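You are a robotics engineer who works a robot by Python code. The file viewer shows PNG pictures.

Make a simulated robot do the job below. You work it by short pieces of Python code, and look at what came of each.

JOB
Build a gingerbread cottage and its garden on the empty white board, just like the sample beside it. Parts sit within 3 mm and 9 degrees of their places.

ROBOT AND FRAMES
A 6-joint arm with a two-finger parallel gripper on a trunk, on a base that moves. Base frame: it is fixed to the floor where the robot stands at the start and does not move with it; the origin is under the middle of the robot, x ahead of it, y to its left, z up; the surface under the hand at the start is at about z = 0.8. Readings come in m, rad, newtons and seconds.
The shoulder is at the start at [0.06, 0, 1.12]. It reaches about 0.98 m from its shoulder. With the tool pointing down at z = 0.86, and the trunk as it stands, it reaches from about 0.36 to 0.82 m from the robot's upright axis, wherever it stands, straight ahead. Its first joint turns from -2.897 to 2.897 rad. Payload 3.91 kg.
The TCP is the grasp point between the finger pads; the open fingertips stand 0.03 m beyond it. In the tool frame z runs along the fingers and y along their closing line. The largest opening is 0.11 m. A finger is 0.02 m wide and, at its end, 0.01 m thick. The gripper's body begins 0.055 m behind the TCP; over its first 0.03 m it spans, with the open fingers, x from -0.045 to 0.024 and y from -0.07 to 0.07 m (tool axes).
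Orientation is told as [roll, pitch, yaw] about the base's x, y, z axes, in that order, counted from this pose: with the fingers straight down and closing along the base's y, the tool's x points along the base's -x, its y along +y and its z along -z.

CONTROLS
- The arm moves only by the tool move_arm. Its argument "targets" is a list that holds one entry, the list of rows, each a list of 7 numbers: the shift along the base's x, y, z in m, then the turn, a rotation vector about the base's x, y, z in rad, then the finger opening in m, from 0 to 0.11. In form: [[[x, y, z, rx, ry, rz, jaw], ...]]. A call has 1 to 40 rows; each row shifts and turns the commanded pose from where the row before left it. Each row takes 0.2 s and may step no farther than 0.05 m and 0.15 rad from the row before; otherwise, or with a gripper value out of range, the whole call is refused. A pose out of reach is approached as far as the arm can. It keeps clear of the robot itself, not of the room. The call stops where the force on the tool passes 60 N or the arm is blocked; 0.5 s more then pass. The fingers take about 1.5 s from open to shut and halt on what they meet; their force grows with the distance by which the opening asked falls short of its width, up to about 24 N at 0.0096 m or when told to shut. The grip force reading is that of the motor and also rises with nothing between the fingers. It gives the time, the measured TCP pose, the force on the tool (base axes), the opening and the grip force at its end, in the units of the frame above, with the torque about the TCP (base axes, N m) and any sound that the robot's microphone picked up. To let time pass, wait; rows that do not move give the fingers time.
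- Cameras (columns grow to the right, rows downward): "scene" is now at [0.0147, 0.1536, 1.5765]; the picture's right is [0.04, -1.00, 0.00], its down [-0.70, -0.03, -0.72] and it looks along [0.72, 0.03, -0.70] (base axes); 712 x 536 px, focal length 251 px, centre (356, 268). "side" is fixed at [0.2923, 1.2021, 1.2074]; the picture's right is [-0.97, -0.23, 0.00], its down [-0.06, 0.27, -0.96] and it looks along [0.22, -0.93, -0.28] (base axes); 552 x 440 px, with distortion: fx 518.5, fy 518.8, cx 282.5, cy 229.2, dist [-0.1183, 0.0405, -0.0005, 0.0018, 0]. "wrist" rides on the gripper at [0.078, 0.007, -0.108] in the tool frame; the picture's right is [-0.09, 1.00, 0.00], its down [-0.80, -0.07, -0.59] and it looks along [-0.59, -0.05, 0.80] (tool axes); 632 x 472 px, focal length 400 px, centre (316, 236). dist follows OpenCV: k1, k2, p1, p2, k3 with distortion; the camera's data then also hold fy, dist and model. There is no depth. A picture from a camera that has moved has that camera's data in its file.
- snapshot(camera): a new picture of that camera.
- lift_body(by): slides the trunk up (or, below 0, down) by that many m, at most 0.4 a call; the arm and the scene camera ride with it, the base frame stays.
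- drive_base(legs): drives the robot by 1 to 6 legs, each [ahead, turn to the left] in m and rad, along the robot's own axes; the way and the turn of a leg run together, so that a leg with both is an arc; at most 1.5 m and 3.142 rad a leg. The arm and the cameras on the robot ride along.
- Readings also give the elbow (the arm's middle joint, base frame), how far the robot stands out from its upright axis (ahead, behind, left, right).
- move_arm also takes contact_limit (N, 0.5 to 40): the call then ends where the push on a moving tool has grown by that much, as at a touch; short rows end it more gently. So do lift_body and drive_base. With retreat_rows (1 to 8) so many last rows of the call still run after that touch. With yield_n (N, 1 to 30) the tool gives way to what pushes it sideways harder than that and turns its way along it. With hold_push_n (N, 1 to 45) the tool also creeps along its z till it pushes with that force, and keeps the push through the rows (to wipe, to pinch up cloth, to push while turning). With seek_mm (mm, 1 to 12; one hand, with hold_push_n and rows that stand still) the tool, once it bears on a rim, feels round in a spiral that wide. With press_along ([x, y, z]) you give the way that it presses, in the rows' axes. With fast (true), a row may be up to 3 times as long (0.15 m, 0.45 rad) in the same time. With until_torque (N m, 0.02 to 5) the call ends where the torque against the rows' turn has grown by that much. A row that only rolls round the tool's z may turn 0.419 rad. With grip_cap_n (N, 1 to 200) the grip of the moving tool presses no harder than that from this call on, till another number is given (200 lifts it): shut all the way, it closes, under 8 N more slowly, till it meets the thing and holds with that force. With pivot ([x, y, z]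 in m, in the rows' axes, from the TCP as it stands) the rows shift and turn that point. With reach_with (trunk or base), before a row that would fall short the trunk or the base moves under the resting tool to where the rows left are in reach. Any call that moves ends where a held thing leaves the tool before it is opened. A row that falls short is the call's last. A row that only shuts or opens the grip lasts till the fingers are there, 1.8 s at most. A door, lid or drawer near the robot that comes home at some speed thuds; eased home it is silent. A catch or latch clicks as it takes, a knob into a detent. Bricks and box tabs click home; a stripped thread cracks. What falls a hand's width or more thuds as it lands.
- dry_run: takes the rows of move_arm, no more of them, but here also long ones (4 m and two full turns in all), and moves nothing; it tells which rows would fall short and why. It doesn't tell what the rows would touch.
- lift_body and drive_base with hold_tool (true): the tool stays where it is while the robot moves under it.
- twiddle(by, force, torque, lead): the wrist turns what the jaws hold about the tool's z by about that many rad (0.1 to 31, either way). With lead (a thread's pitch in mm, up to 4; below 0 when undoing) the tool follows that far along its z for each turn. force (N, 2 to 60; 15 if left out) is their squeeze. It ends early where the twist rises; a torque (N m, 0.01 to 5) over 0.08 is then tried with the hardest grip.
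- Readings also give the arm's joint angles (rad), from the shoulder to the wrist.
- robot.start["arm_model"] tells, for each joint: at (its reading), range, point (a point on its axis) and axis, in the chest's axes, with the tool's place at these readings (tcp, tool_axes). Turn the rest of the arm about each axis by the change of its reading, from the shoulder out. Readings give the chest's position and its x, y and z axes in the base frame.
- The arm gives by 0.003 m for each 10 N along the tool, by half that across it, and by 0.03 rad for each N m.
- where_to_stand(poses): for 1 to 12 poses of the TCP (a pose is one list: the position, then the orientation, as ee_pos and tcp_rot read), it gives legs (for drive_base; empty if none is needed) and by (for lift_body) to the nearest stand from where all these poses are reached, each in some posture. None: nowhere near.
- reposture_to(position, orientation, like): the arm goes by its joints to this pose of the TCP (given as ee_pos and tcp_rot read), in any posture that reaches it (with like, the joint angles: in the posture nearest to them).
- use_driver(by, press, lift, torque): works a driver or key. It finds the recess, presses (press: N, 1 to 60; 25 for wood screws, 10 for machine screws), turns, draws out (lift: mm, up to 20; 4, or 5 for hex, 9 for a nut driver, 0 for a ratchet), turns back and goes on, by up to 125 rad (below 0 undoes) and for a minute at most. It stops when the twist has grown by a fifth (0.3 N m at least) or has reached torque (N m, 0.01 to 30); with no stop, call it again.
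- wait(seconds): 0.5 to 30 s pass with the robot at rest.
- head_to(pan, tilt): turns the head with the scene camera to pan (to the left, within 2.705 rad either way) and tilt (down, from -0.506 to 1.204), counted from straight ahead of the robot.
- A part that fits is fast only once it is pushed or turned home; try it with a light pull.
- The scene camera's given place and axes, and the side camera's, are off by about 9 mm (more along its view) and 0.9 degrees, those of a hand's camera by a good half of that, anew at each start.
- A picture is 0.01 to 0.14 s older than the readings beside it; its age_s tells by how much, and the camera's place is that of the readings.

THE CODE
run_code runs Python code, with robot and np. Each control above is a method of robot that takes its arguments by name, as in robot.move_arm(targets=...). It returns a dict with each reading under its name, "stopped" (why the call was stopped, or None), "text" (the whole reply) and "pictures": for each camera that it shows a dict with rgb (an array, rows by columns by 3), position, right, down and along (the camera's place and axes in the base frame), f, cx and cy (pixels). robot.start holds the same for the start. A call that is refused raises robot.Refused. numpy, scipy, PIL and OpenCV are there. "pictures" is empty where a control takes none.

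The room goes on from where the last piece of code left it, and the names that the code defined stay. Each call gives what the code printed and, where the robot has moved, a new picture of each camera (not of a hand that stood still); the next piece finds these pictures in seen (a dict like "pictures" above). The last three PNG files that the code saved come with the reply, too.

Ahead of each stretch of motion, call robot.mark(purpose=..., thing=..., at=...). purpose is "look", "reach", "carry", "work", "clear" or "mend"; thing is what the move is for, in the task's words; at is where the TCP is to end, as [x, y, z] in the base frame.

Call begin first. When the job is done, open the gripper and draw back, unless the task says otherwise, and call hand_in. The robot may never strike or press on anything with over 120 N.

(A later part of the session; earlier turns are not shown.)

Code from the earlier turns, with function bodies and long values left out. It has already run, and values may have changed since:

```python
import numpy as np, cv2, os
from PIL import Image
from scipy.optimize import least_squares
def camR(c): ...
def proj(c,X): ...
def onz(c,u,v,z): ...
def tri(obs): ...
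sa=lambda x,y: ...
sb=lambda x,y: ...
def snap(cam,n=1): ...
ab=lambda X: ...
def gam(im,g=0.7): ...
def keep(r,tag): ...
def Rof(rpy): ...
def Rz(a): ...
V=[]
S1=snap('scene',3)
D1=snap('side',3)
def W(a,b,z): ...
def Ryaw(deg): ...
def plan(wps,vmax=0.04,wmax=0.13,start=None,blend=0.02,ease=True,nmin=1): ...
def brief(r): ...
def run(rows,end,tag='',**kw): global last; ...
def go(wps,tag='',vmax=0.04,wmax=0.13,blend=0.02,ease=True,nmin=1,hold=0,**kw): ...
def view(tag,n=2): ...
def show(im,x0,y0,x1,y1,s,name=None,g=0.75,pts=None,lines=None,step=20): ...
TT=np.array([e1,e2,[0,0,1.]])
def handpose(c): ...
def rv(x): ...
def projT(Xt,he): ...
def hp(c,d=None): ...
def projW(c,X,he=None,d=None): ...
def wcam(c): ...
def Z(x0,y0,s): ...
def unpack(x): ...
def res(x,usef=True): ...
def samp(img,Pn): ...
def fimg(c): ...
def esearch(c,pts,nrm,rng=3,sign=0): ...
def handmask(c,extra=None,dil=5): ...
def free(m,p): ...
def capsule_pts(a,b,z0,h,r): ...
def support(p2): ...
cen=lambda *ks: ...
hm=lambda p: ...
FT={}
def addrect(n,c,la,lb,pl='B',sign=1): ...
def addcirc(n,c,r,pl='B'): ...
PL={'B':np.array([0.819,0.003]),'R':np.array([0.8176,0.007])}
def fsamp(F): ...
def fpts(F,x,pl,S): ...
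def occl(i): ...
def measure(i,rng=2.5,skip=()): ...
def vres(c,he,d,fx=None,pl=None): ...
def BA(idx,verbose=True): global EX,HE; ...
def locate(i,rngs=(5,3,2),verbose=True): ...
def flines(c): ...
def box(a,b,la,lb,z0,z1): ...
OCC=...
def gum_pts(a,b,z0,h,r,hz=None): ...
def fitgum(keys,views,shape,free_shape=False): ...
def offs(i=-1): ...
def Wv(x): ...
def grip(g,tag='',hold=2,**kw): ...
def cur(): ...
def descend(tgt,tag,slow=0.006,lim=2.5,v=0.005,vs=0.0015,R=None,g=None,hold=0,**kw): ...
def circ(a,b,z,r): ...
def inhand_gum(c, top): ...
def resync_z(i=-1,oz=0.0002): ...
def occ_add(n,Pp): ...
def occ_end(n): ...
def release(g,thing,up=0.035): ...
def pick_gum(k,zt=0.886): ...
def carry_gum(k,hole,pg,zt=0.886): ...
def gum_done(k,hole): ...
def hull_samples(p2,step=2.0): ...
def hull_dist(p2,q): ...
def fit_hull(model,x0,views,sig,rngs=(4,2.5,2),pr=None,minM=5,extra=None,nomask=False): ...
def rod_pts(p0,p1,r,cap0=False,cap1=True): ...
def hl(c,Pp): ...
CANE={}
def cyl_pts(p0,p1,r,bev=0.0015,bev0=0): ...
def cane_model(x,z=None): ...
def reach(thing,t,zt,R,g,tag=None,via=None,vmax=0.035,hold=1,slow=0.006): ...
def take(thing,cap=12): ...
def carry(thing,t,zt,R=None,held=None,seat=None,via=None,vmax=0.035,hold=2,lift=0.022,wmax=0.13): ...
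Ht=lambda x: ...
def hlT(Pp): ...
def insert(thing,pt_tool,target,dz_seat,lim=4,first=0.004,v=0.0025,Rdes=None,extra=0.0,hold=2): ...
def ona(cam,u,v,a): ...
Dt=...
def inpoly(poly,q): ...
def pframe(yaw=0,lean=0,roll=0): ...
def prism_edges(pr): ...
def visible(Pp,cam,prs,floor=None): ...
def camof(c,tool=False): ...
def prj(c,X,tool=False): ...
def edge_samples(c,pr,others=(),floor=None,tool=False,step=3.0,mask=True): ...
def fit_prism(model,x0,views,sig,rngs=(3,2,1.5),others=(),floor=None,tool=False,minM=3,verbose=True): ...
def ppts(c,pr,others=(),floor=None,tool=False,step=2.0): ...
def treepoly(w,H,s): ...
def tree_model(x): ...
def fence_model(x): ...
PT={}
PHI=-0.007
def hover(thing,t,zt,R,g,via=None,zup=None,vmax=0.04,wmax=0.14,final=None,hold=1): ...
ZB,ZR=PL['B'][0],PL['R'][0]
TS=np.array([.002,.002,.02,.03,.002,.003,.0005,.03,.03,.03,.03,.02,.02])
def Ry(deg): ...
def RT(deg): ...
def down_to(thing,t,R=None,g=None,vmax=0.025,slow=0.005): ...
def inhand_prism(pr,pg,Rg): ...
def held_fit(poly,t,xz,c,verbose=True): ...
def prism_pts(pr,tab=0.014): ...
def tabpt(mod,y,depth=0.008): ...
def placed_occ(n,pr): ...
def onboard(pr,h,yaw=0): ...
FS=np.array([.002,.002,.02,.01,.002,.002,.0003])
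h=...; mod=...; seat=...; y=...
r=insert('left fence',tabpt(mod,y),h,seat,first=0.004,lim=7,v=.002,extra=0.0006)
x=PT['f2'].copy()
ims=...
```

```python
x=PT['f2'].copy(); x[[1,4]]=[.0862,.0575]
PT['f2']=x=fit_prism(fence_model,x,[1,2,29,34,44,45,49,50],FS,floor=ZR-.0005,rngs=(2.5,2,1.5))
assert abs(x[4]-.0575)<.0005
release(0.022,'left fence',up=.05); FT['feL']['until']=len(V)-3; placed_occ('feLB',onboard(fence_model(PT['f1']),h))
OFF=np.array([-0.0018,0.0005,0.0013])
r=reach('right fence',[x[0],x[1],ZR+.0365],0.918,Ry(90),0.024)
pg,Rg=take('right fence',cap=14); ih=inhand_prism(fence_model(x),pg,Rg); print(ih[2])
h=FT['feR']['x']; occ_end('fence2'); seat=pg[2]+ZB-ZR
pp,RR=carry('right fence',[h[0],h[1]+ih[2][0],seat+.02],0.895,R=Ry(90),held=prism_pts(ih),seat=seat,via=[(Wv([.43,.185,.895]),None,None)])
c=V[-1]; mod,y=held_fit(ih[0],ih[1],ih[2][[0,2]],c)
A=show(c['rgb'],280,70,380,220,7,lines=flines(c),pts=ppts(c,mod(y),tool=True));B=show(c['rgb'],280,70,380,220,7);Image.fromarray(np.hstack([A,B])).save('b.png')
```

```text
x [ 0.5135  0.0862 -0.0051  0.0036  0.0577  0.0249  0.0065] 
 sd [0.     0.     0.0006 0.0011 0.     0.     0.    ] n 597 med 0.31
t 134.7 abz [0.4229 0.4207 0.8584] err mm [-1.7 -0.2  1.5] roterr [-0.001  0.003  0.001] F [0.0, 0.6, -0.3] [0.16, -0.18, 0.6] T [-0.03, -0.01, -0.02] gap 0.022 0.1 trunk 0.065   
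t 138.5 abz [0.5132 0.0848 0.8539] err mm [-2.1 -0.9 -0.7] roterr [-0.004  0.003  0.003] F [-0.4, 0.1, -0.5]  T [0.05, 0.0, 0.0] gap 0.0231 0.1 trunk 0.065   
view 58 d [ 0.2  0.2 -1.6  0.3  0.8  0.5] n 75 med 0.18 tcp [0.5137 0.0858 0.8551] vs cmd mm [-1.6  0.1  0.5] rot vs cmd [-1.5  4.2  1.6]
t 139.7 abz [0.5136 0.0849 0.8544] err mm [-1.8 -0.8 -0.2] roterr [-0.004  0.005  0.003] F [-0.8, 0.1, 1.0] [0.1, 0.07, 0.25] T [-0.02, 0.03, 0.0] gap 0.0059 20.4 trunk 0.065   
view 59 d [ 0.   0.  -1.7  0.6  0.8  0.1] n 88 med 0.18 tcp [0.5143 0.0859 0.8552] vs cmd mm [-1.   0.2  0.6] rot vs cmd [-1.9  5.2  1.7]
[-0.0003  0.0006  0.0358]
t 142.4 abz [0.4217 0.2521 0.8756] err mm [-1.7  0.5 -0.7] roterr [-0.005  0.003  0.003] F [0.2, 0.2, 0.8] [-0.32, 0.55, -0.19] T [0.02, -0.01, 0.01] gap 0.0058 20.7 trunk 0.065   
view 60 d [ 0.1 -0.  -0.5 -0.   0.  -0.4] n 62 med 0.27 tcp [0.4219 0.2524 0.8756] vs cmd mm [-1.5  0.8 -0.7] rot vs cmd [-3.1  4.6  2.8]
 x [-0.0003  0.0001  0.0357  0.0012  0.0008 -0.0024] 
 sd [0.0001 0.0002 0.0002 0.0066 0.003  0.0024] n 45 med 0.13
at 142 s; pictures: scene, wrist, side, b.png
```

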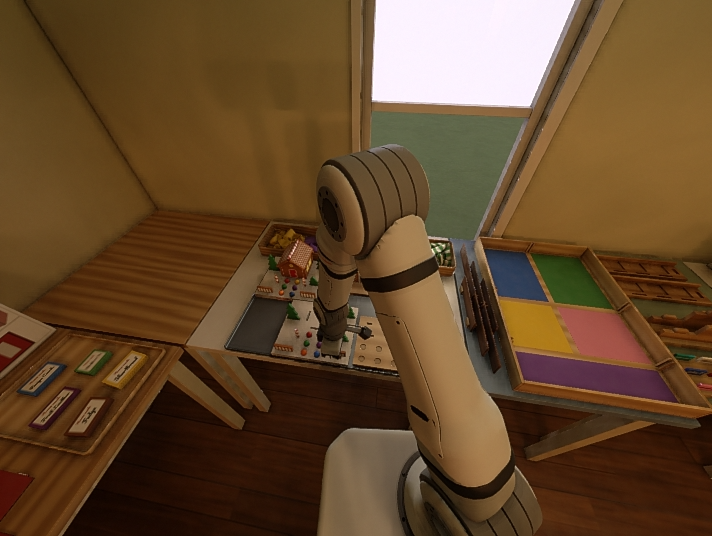

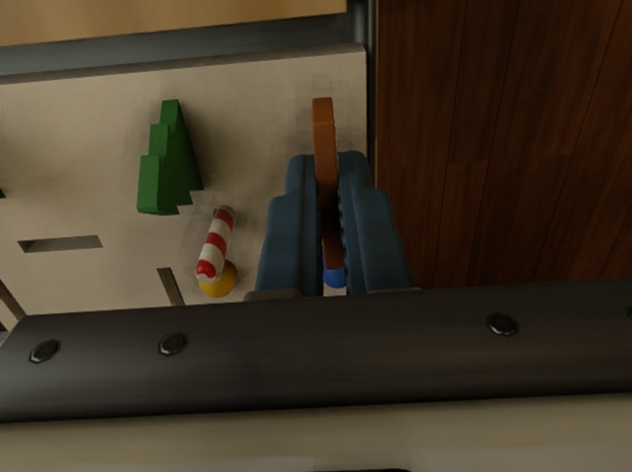

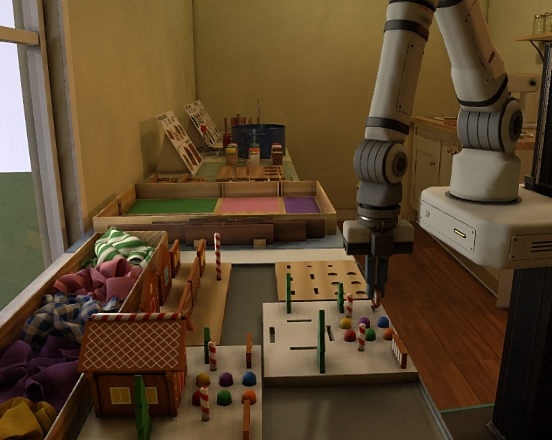

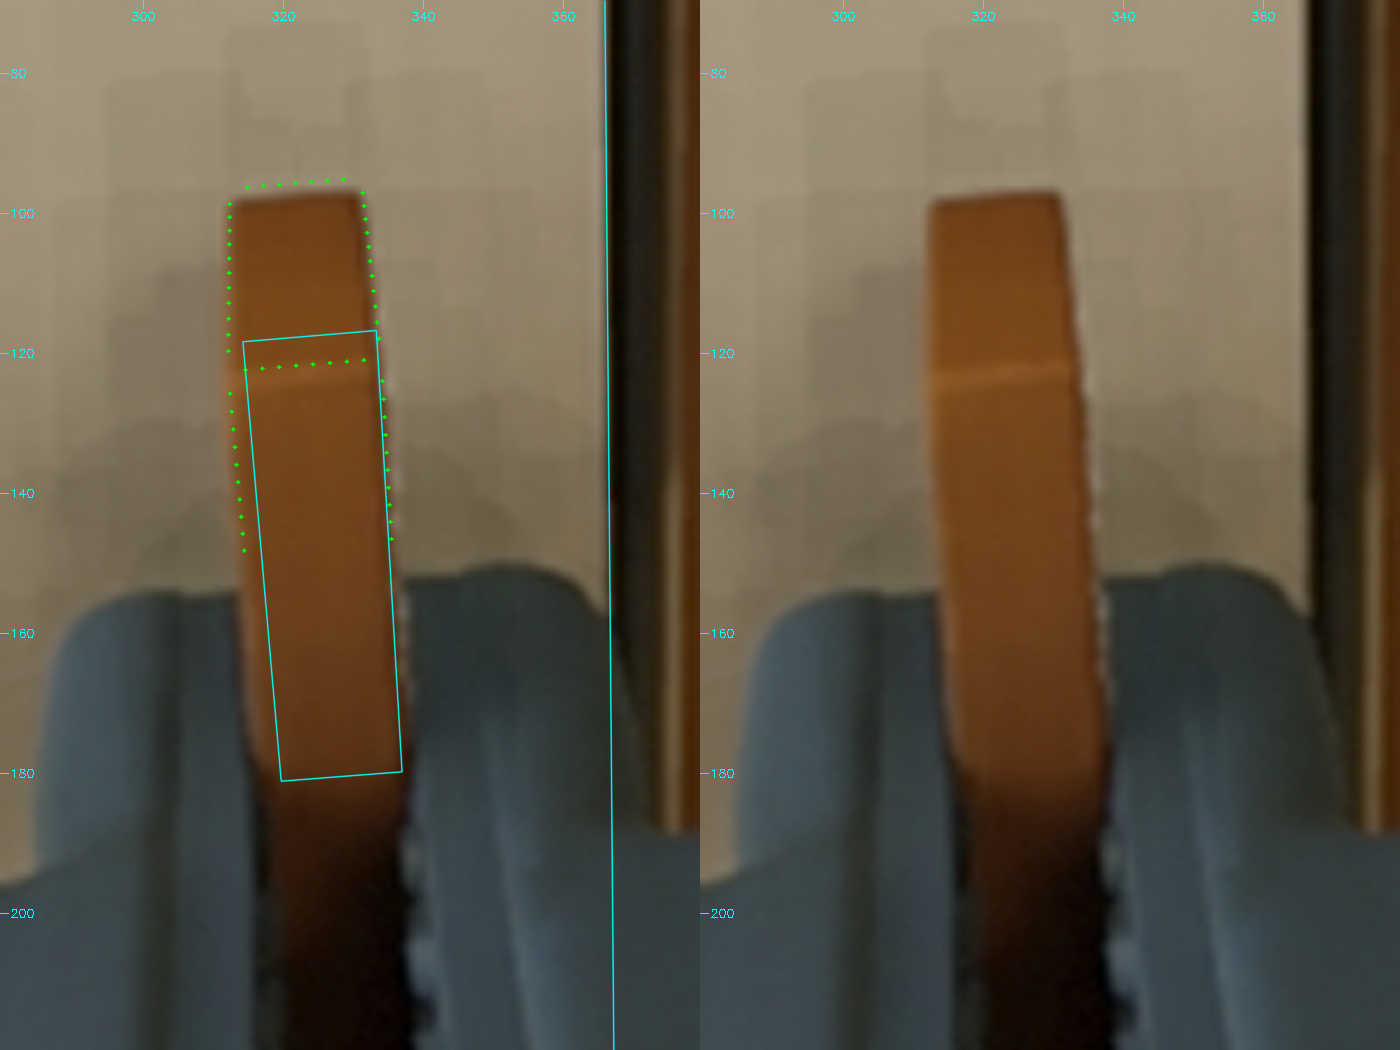

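```python
y[0]=-0.0006
r=insert('right fence',tabpt(mod,y),h,seat,first=0.004,lim=7,v=.002,extra=0.0003)
# calibrate the side camera on the board's features
def fit_side(img):
    global Dt
    c=dict(Dt); c['rgb']=img; c.pop('fi',None); base=dict(c)
    def cam(d):
        C=camR(base)@rv(d[:3]).T; k=dict(base); k.update(position=base['position']+d[3:],right=C[0],down=C[1],along=C[2]); return k
    zs=Z(250,240,7)
    cl={'tFR':(627,481),'tBR':(268,480),'rw':(344,567),'lw':(375,757),'tL':(490,872),'cR':(690,538),'cL':(775,769),'feL':(1038,829),'feR':(869,482),'fg':(562,653),'bg':(156,664)}
    Pp=[[*FT[k]['x'][:2],ZB] for k in cl]; uv=[zs(*v) for v in cl.values()]
    B=FT['board']['x']; S_=np.array([(1,-1,0,0),(1,1,0,0),(-1,1,0,0),(-1,-1,0,0)],float)
    Pp+=list(fpts(FT['board'],B,PL['B'],S_)[0]); uv+=[zs(*v) for v in((88,441),(96,961),(1176,924),(905,419))]
    Pp+=[[CANE['c1'][0],.0265,ZR+.0427],[.5137,.026,ZR+.0427]]; uv+=[zs(563,52),zs(416,52)]
    Pp+=list(fpts(FT['rack'],FT['rack']['x'],PL['R'],S_[[0,3]])[0]); uv+=[zs(172,158),zs(733,145)]
    s=least_squares(lambda d:np.r_[((proj(cam(d),np.array(Pp))-uv)/.4).ravel(),d[:3]/.015,d[3:]/.009],np.zeros(6),x_scale=1e-3,loss='soft_l1')
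    print(s.x,np.round(s.fun[:-6]*.4,1)); k=cam(s.x); k.pop('rgb'); return k
Dc=fit_side(D1['rgb'])
c0=wcam(V[0]); zb0=Z(325,135,6); zs2=Z(130,225,5)
for k,(a_,b_) in {'sideF_topR_front':((122,546),(373,72)),'sideB_topR_front':((97,777),(243,73)),'rodtop':((728,512),(434,42)),'rackFR':((76,112),(508,192))}.items():
    print(k,*tri([(c0,*zb0(*a_)),(Dc,*zs2(*b_))]))
print('sideF base',onz(c0,*zb0(110,384),ZR),onz(c0,*zb0(515,393),ZR),'sideB base',onz(c0,*zb0(91,605),ZR),onz(c0,*zb0(470,611),ZR))
print('rod',onz(c0,*zb0(598,228),ZR),'roof',onz(c0,*zb0(606,395),ZR),'gable',onz(c0,*zb0(618,619),ZR),'rack',onz(c0,*zb0(76,112),ZR),onz(c0,*zb0(33,705),ZR))
show(V[0]['rgb'],210,225,520,305,4,'a.png'); show(D1['rgb'],40,215,240,345,6,'b.png'); show(V[49]['rgb'],0,0,250,310,3,'c.png');
```

```text
corr mm [ -0.0996  -0.5534 -18.2754]
t 145.0 abz [0.4213 0.2513 0.8589] err mm [-2.   0.3  0.9] roterr [-0.004  0.005  0.003] F [-0.1, -0.8, 0.0] [-0.48, -0.15, 0.03] T [0.02, -0.02, 0.0] gap 0.0058 20.8 trunk 0.065   
view 61 d [ 0.   0.2 -0.2 -0.2  0.  -0.5] n 44 med 0.35 tcp [0.422  0.2519 0.8588] vs cmd mm [-1.2  0.8  0.8] rot vs cmd [-3.1  5.6  2.8]
height over seat mm 1.3 xy off mm [0.1738 0.036 ]
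[ 0.0019 -0.0063  0.0056 -0.0027  0.0018  0.0014] [ 0.3 -0.   0.1 -0.  -0.1  0.  -0.   0.2  0.4  0.1  0.1  0.2  0.2  0.   0.3 -0.2  0.2  0.3 -0.2 -0.1 -0.5 -0.1 -0.1 -0.1 -0.1 -0.1 -0.4 -0.2 -0.   0.1  0.1
  0.1 -0.1  0.5  0.4 -0.6 -0.7 -0.4]
sideF_topR_front [ 0.738  -0.0026  0.8772] [array([ 0. , -0.3]), array([-0.1, -0.1])]
sideB_topR_front [ 0.7938 -0.0036  0.8771] [array([-0. ,  0.3]), array([0.1, 0.2])]
rodtop [0.7026 0.0891 0.9169] [array([-0.1,  0.6]), array([0.2, 0.2])]
rackFR [ 0.6817 -0.0114  0.8174] [array([-0. ,  0.1]), array([0.1, 0.1])]
sideF base [ 0.7392 -0.0013  0.8194] [0.7394 0.0802 0.8194] sideB base [ 0.7942 -0.0017  0.8194] [0.7939 0.0796 0.8194]
rod [0.7022 0.09   0.8194] roof [0.7394 0.0986 0.8194] gable [0.7953 0.1118 0.8194] rack [ 0.6807 -0.0115  0.8194] [ 0.8219 -0.0129  0.8194]
at 145 s; pictures: scene, wrist, side, a.png, b.png, c.png
```

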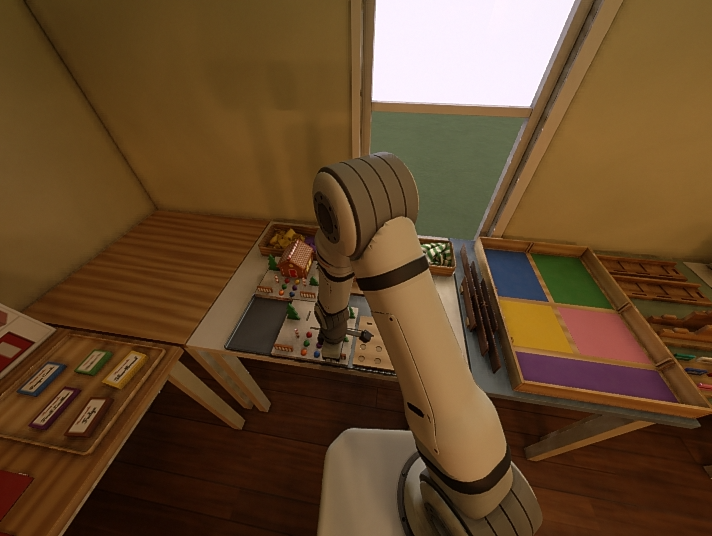

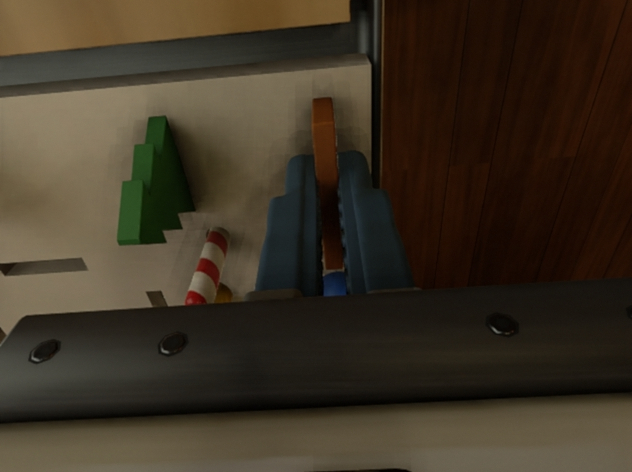

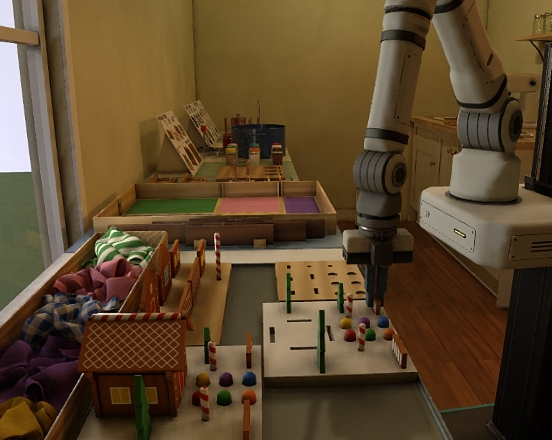

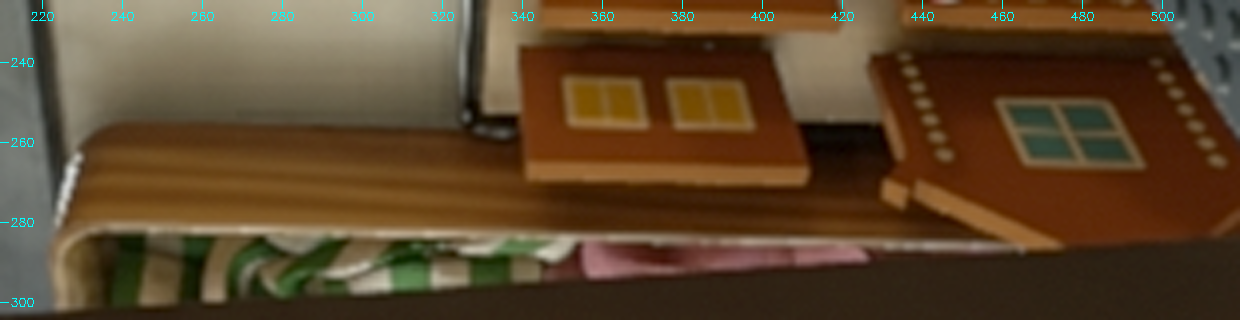

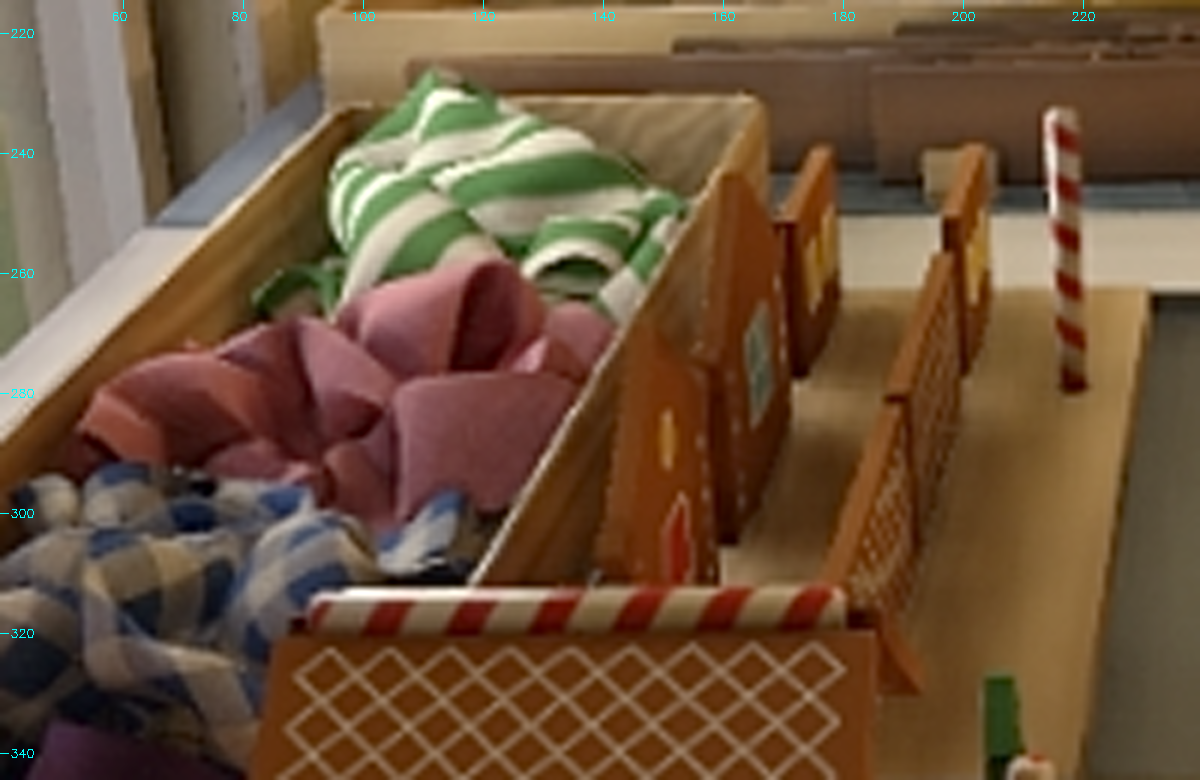

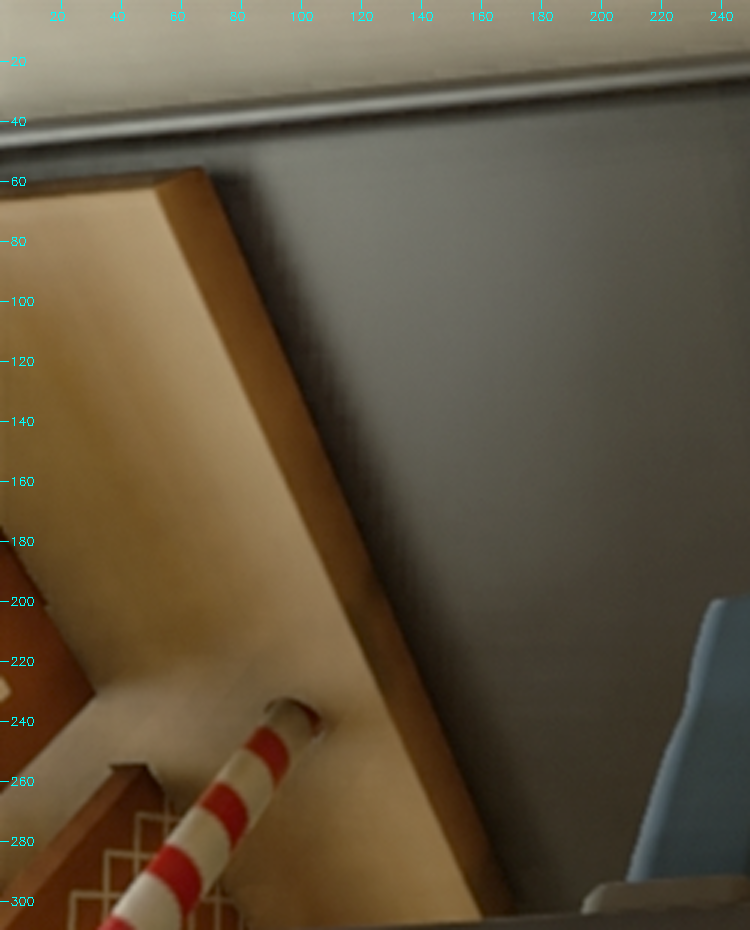

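```python
print('box corner',*tri([(c0,229,283),(Dc,164.5,231)]))
S0=dict(S1); S0.update(position=TT@S1['position'],right=TT@S1['right'],down=TT@S1['down'],along=TT@S1['along'])
print('fabric top (at a=.92)',ona(Dc,112,226,.92),ona(Dc,112,226,.90))
release(0.022,'right fence',up=.06); FT['feR']['until']=len(V)-3; placed_occ('feRB',onboard(fence_model(PT['f2']),h))
OFF=np.array([-0.0015,0.0005,0.0006]); ROFF=np.array([-0.002,0.002,0.004])
p=cur(); robot.mark(purpose='reach',thing='side wall',at=list(W(.742,.039,.882)))
go([(Wv([p[0],p[1],.905]),None,None),(Wv([.47,.21,.945]),None,.03),(Wv([.665,.085,1.0]),Ry(90),.04)],'to wall rack',blend=.02); c=view('to wall rack'); locate(len(V)-1)
show(c['rgb'],0,0,330,310,4,'a.png');
```

```text
box corner [ 0.848  -0.1429  0.8553] [array([-0.1,  0.7]), array([0.3, 0.3])]
fabric top (at a=.92) [0.92   0.048  0.9243] [0.9    0.1164 0.9434]
t 145.6 abz [0.4214 0.2514 0.8587] err mm [-1.9  0.3  0.7] roterr [-0.004  0.005  0.003] F [1.1, -0.7, -0.3] [-0.25, -0.08, 0.18] T [0.0, -0.03, -0.01] gap 0.0219 0.0 trunk 0.065   
t 148.1 abz [0.6633 0.0843 0.9998] err mm [-1.7 -0.7 -0.2] roterr [ 0.003  0.004 -0.002] F [-0.1, -0.2, 0.5]  T [0.01, -0.04, 0.0] gap 0.0401 0.1 trunk 0.065   
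view 62 d [-0.5  0.2 -0.4 -0.2 -0.3 -0. ] n 93 med 0.13 tcp [0.664  0.0841 1.0005] vs cmd mm [-1.  -0.9  0.5] rot vs cmd [ 3.7  2.6 -2.4]
at 148 s; pictures: scene, wrist, side, a.png
```

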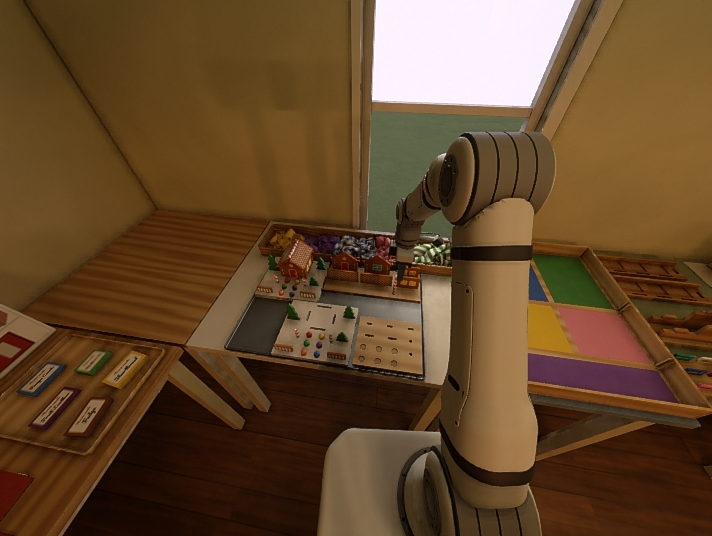

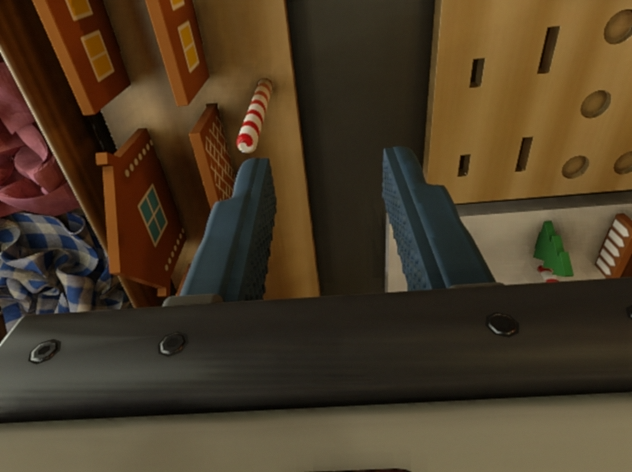

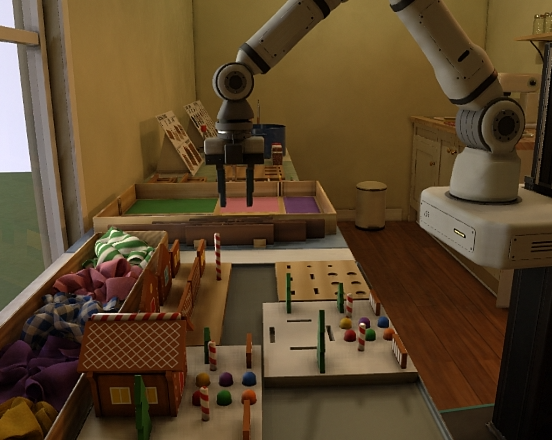

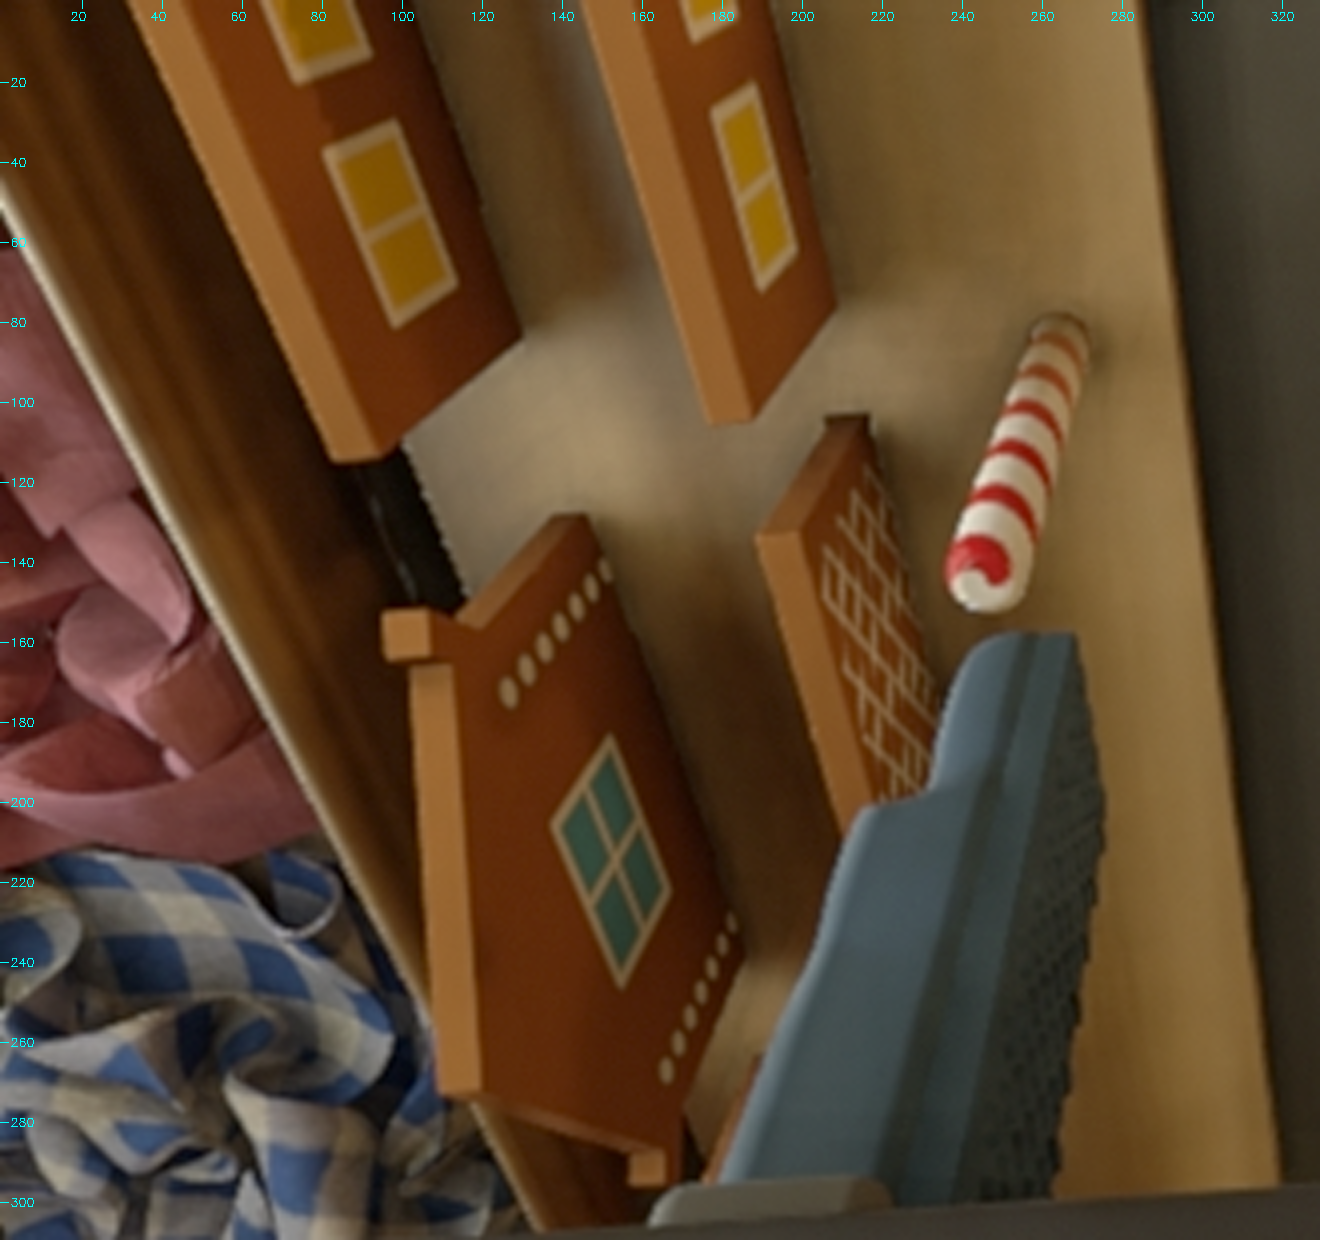

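```python
PL['G']=np.array([ZR,PHI]); addrect('wrack',[.7528,.187],.1413,.398,pl='G',sign=-1)
for n,c_,la,lb,s in(('s_tall',[.5592,.1662],.0076,.0186,41),('s_mid',[.5586,.0962],.0076,.0186,47),('s_small',[.558,.026],.0076,.0186,52),('s_f1',[.514,.1612],.0076,.0287,56),('s_f2',[.5135,.0862],.0076,.0287,60)):
    addrect(n,c_,la,lb,pl='R'); FT[n]['since']=s
OCC+=[['sideF',box(.742,.039,.009,.085,ZR,ZR+.06),0,999],['sideB',box(.797,.039,.009,.085,ZR,ZR+.06),0,999],['rod',box(.7024,.09,.012,.012,ZR,ZR+.1),0,999],['roof2',box(.743,.157,.009,.12,ZR,ZR+.057),0,999],['roof1',box(.744,.288,.009,.12,ZR,ZR+.057),0,999],['gabW',box(.798,.168,.009,.13,ZR,ZR+.105),0,999],['gabD',box(.799,.30,.009,.13,ZR,ZR+.105),0,999]]
idx=[0,1,2,3,11,15,19,25,29,36,38,43,44,47,49,52,58,62]
for i in idx: measure(i,3.5)
BA(idx,False)
for i in idx: measure(i,2)
BA(idx); ZB,ZR=PL['B'][0],PL['R'][0]; ZG=PL['G'][0]
for n,F in FT.items():
    if n in('wrack','fg','bg','lw','rw','board') or n[:2]=='s_': print(n,F['x'])
cw=wcam(V[62]); z4=Z(0,0,4)
print(np.array([ona(cw,*z4(*p),.7952) for p in [(585,513),(477,628),(428,608),(432,657),(448,666),(478,1094),(660,1153),(664,1184),(745,958)]]))
show(V[62]['rgb'],80,135,140,185,16,'a.png',step=10); show(V[62]['rgb'],0,0,632,310,2,'b.png',lines=flines(V[62]));
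```

```text
HE [-0.0005 -0.0055  0.0022 -0.0061 -0.0067  0.005 ] sd [0.0005 0.0006 0.0006 0.0002 0.0001 0.001 ]
EX [0.0192 0.0298 0.0018] PL {'B': array([ 0.8215, -0.0069]), 'R': array([ 0.8191, -0.0074]), 'G': array([ 0.8186, -0.0071])} [0.001  0.0008 0.001  0.0008 0.0011 0.001 ]
0 v0 [ 0.4  0.1  0.7 -0.2  0.1  0.3] 71 0.16
1 v1 [-0.1  0.5  0.3 -0.3  0.2  0.1] 184 0.13
2 v2 [-0.4  0.2  0.1  0.3  0.2  0. ] 250 0.1
3 v3 [-0.1  0.2 -0.1 -0.1 -0.2 -0.2] 79 0.1
11 over purple [-0.3 -0.   0.3  0.2 -0.3 -0. ] 146 0.1
15 over yellow [-0.4  0.2 -0.  -0.8 -0.7  0.6] 134 0.11
19 over red [ 0.7  0.1 -0.1  0.1  0.   0. ] 107 0.06
25 at orange [ 0.1 -0.  -0.8  0.2  0.6 -0.5] 118 0.14
29 at left candy cane [-0.4 -0.1 -0.2  0.2 -0.4 -0.9] 78 0.12
36 over right candy cane [ 0.3 -0.1  0.6  0.1  0.2 -0. ] 148 0.13
38 hover tall tree [-0.  -0.2  0.3  0.6 -0.6 -0.2] 159 0.1
43 leave tall [ 0.1  0.1 -0.  -0.2  0.2 -0. ] 105 0.07
44 hover middle tree [ 0.9 -0.2  0.5  0.2  0.7  0.2] 171 0.1
47 over middle tree [ 0.4  0.1 -0.2 -0.3  0.5  0.5] 61 0.14
49 hover small tree [ 0.2 -0.2  1.4 -0.8 -0.2  0.4] 140 0.12
52 over small tree [ 0.2  0.  -0.   0.1 -0.2 -0.6] 98 0.1
58 at right fence [ 0.   0.2 -1.9  0.6  0.5  0.5] 92 0.13
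62 to wall rack [-0.8  0.2 -0.8  0.2 -0.7 -0.2] 162 0.11
fg [0.5114 0.3358 0.0076 0.0527]
lw [0.5576 0.3815 0.0406 0.0077]
bg [0.6033 0.3351 0.0076 0.0527]
rw [0.557  0.2894 0.0406 0.0077]
board [0.5114 0.3358 0.2123 0.2444]
wrack [0.7554 0.1869 0.1412 0.3974]
s_tall [0.5594 0.166  0.0076 0.0187]
s_mid [0.559  0.0961 0.0077 0.0187]
s_small [0.5588 0.0263 0.008  0.0188]
s_f1 [0.5142 0.1613 0.0077 0.0287]
s_f2 [0.514  0.0864 0.0077 0.029 ]
[[0.7952 0.1105 0.8231]
 [0.7952 0.1096 0.8726]
 [0.7952 0.1014 0.883 ]
 [0.7952 0.1072 0.8874]
 [0.7952 0.1102 0.8845]
 [0.7952 0.1616 0.9242]
 [0.7952 0.2113 0.8859]
 [0.7952 0.2165 0.889 ]
 [0.7952 0.2121 0.8242]]
at 148 s; pictures: a.png, b.png
```

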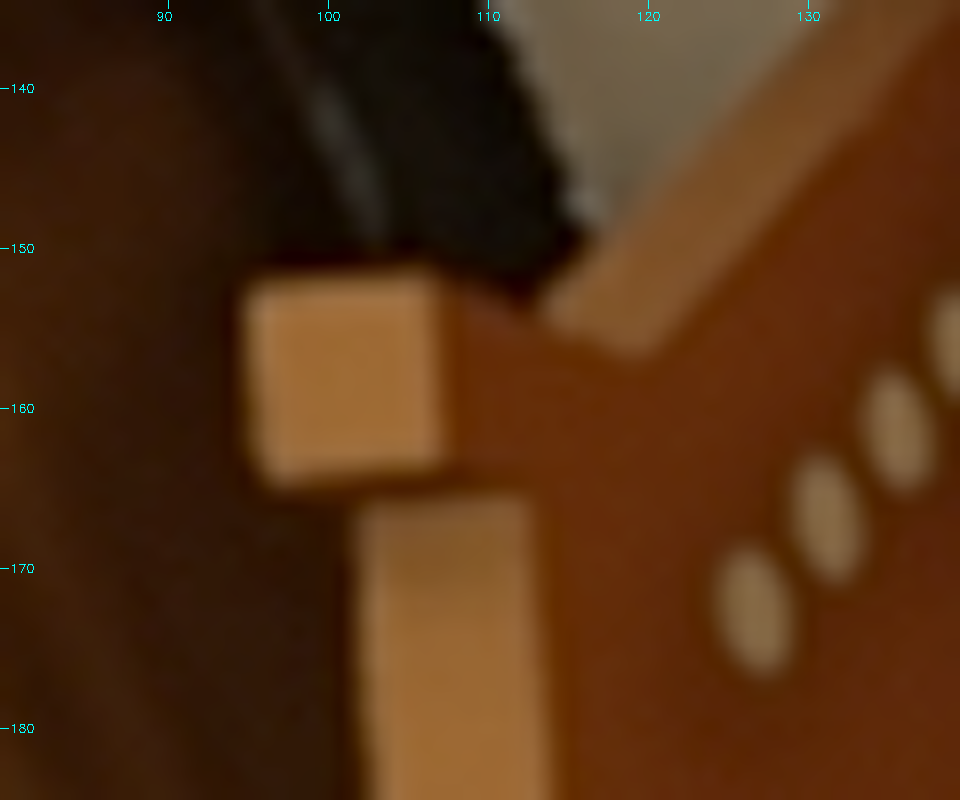

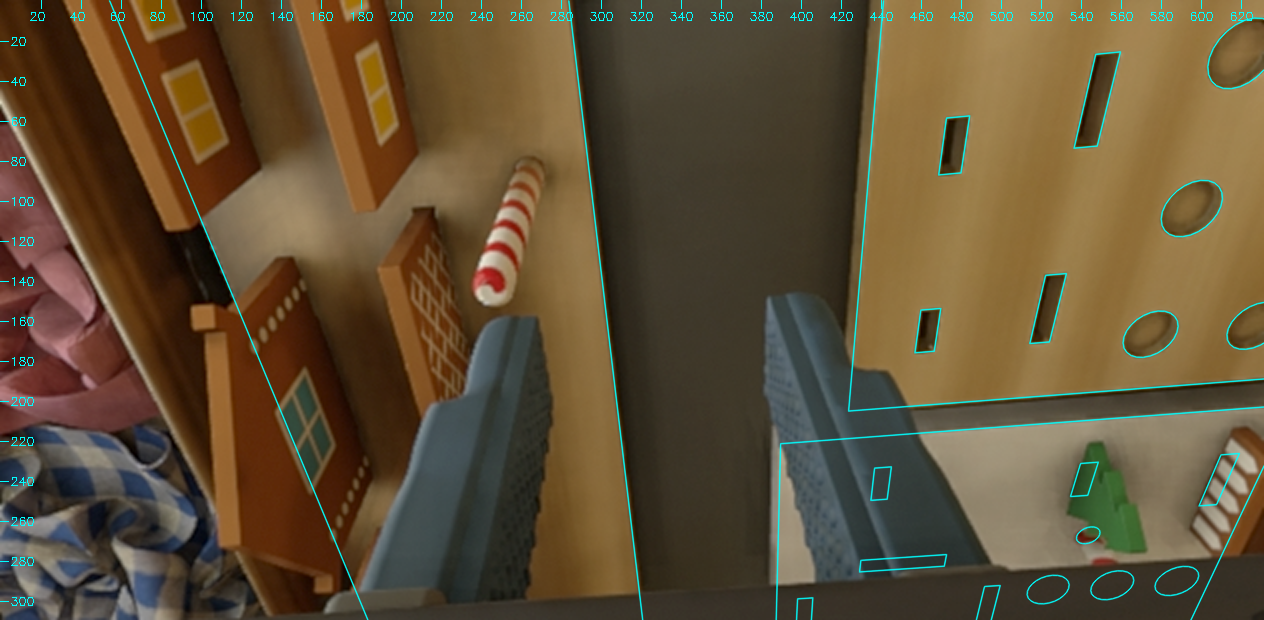

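```python
def gablepoly(s):
    w,h1,H,al,Ls,hh,lw=s; d=np.array([np.cos(al),-np.sin(al)]); n=np.array([np.sin(al),np.cos(al)])
    N=np.array([0,H])+Ls*d; A=N+hh*n; B=A+lw*d
    R_=[(w,0),(w,h1),tuple(B),tuple(A),tuple(N)]
    return np.array(R_+[(0,H)]+[(-u,v) for u,v in R_[::-1]])
def gable_model(x): return gablepoly(x[5:12]),x[4],np.array([x[0],x[1],ZG]),pframe(x[2],x[3])
def plate_model(x): return np.array([(-x[4]/2,0),(x[4]/2,0),(x[4]/2,x[5]),(-x[4]/2,x[5])]),x[6],np.array([x[0],x[1],ZG]),pframe(x[2],x[3])
Ds=dict(Dc); Ds['rgb']=D1['rgb']
PT['sF']=fit_prism(plate_model,[.7445,.039,PHI,0,.081,.057,.0065],[0,62,49,50],[.002,.002,.01,.01,.002,.002,.0002],floor=ZG-.0005,rngs=(4,3,2,1.5))
PT['sB']=fit_prism(plate_model,[.7995,.0385,PHI,0,.081,.057,.0065],[0,62],[.002,.002,.01,.01,.002,.002,.0002],floor=ZG-.0005,rngs=(4,3,2,1.5))
GSg=np.array([.002,.002,.01,.01,.0002,.002,.002,.002,.03,.002,.0015,.0015])
PT['gW']=fit_prism(gable_model,[.8007,.1638,PHI,0,.0065,.0517,.050,.1025,np.radians(38),.0665,.005,.0073],[0,62],GSg,floor=ZG-.0005,rngs=(4,3,2,1.5))
print(gablepoly(PT['gW'][5:]),np.degrees(PT['gW'][8]))
PT['r2']=fit_prism(plate_model,[.745,.157,PHI,0,.115,.053,.0065],[0,62,49,44,38],[.002,.003,.01,.01,.004,.003,.0002],floor=ZG-.0005,rngs=(5,3,2,1.5))
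prs=[plate_model(PT['sF']),plate_model(PT['sB']),gable_model(PT['gW']),plate_model(PT['r2'])]
for i,(x0,y0,x1,y1,s),nm in((62,(20,0,280,310,4),'a.png'),(0,(325,160,632,295,4),'b.png'),(38,(0,80,200,320,4),'c.png')):
    show(V[i]['rgb'],x0,y0,x1,y1,s,nm,pts=np.vstack([ppts(V[i],p_,floor=ZG-.0005,step=3) for p_ in prs]))
```

```text
x [ 0.7439  0.0391 -0.0075  0.0151  0.0833  0.0571  0.0069] 
 sd [0.0001 0.0001 0.0014 0.0019 0.0002 0.0002 0.    ] n 251 med 0.18
 x [ 0.7995  0.0389 -0.0077  0.0171  0.0831  0.0568  0.0069] 
 sd [0.0001 0.0001 0.0013 0.0039 0.0002 0.0003 0.0001] n 217 med 0.16
 x [0.7995 0.1643 0.0061 0.0148 0.007  0.0527 0.0501 0.1014 0.6519 0.0661 0.0058 0.0073] 
 sd [0.0001 0.0003 0.002  0.0032 0.0001 0.0002 0.0006 0.0004 0.003  0.0002 0.0002 0.0002] n 235 med 0.17
[[ 0.0527  0.    ]
 [ 0.0527  0.0501]
 [ 0.0619  0.0614]
 [ 0.0561  0.0658]
 [ 0.0526  0.0612]
 [ 0.      0.1014]
 [-0.0526  0.0612]
 [-0.0561  0.0658]
 [-0.0619  0.0614]
 [-0.0527  0.0501]
 [-0.0527  0.    ]] 37.353582280581364
 x [ 0.7456  0.1574 -0.0029 -0.0033  0.1135  0.0518  0.0067] 
 sd [0.0001 0.0001 0.0014 0.0022 0.0002 0.0001 0.0001] n 238 med 0.26
at 148 s; pictures: a.png, b.png, c.png
```

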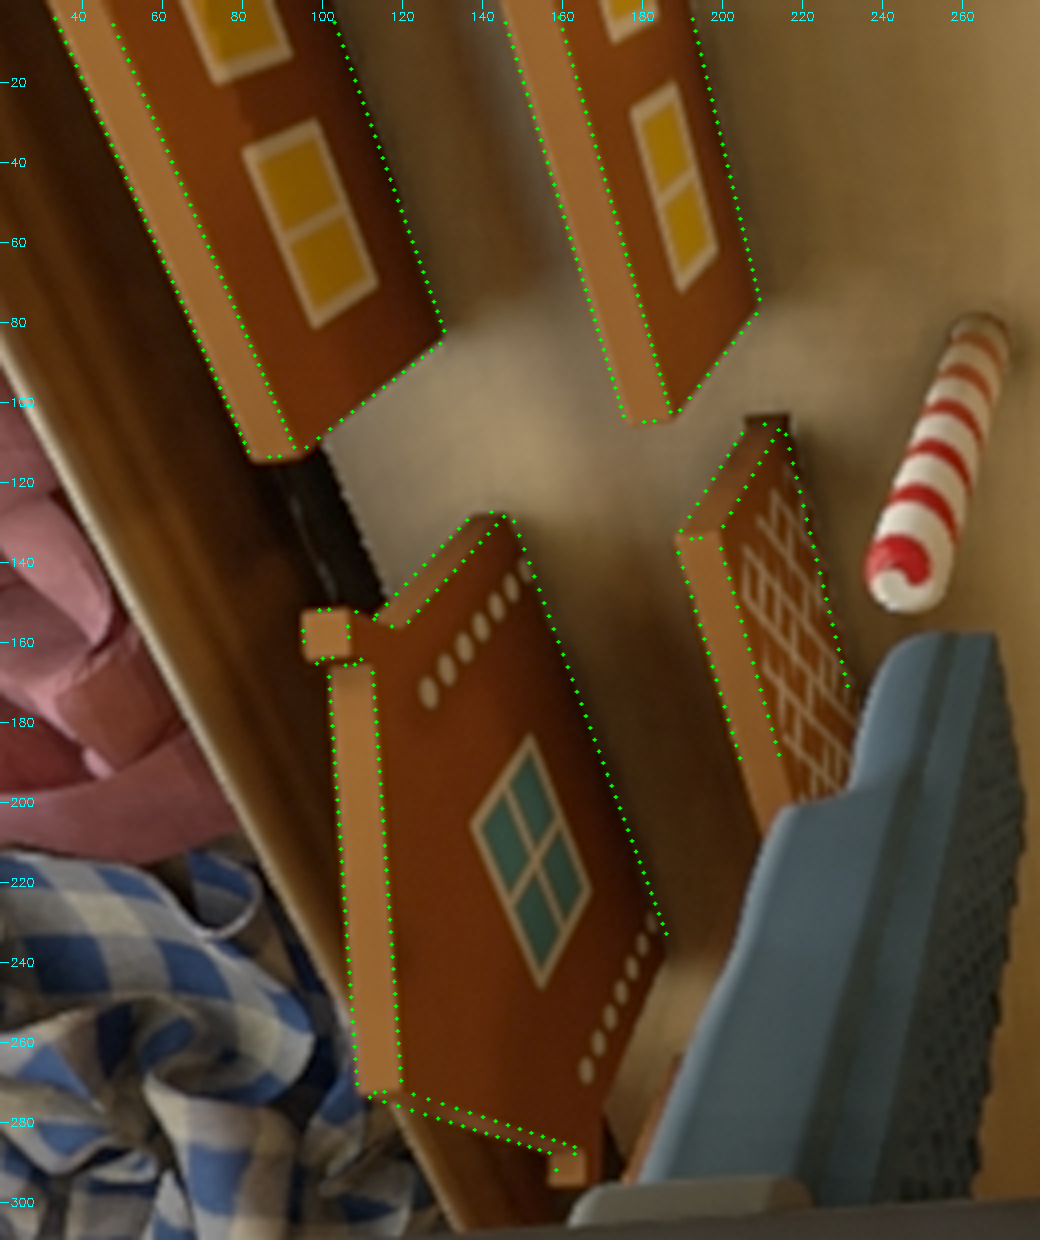

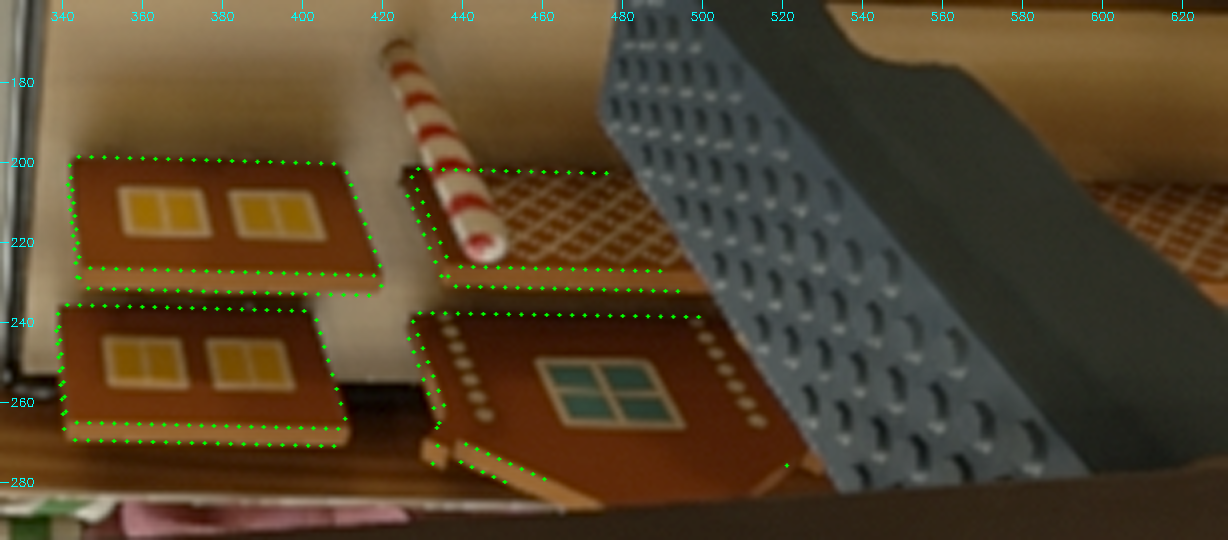

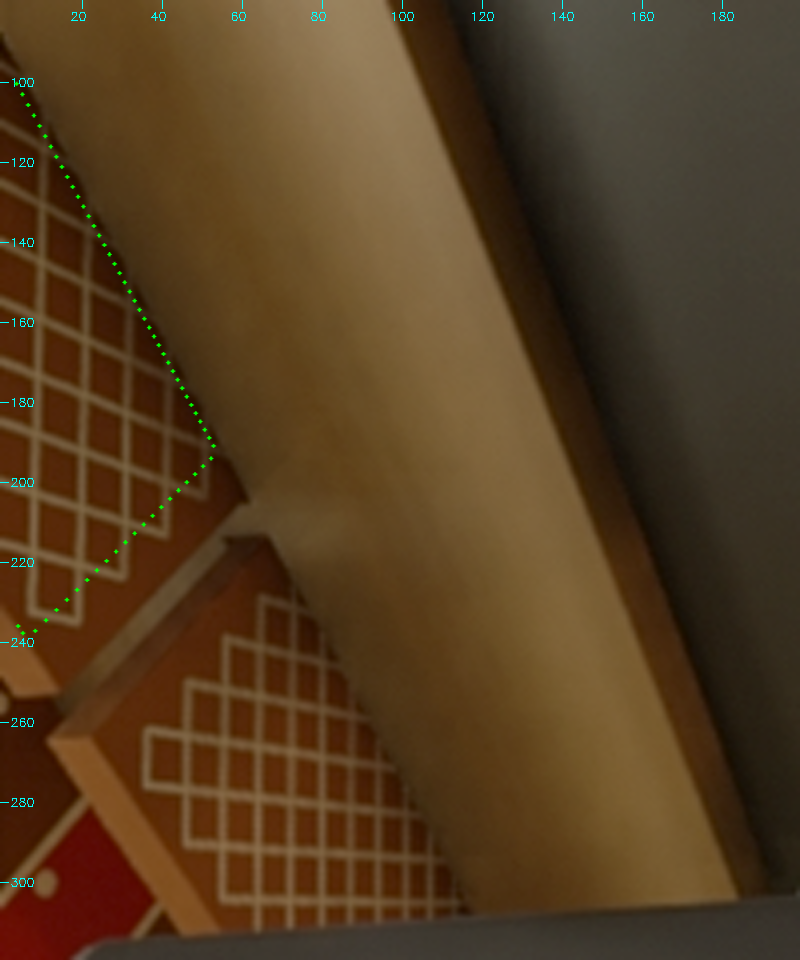

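```python
PS=np.array([.002,.002,.01,.01,.002,.002,.0002])
OFF=np.array([-0.0013,0.0,0.0006]); ROFF=np.array([0.0,0.002,0.002])
x=PT['sF']
pp,RR=hover('side wall',[x[0]+.0005,x[1]],0.925,Ry(90),0.024,via=[(Wv([.715,.056,.975]),None,.026)],final=ZG+.064)
PT['sF']=x=fit_prism(plate_model,x,[0,62,49,len(V)-1],PS,floor=ZG-.0005,rngs=(3,2,1.5))
PT['sB']=fit_prism(plate_model,PT['sB'],[0,62,len(V)-1],PS,floor=ZG-.0005,rngs=(3,2,1.5))
c=V[-1]; show(c['rgb'],0,0,632,310,2,'a.png',lines=flines(c),pts=np.vstack([ppts(c,plate_model(PT[k]),floor=ZG-.0005,step=4) for k in('sF','sB')]));
```

```text
t 150.0 abz [0.7438 0.0395 0.9235] err mm [-2.   0.3 -0.9] roterr [-0.002  0.002  0.   ] F [-0.2, -1.2, -1.2]  T [0.0, 0.0, -0.01] gap 0.0241 0.0 trunk 0.065   
view 63 d [-0.5 -0.7 -0.9  0.6 -0.1 -0.4] n 25 med 0.27 tcp [0.7456 0.0391 0.9235] vs cmd mm [-0.1 -0.1 -0.9] rot vs cmd [-1.4  1.1  0.4]
 x [ 0.7437  0.0392 -0.0061  0.0116  0.0829  0.0581  0.0067] 
 sd [0.0001 0.     0.0006 0.001  0.0001 0.0001 0.    ] n 378 med 0.25
 x [ 0.7987  0.0388 -0.0055  0.0147  0.0825  0.0582  0.0067] 
 sd [0.     0.     0.0007 0.0012 0.0001 0.0001 0.    ] n 410 med 0.2
at 150 s; pictures: scene, wrist, side, a.png
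```

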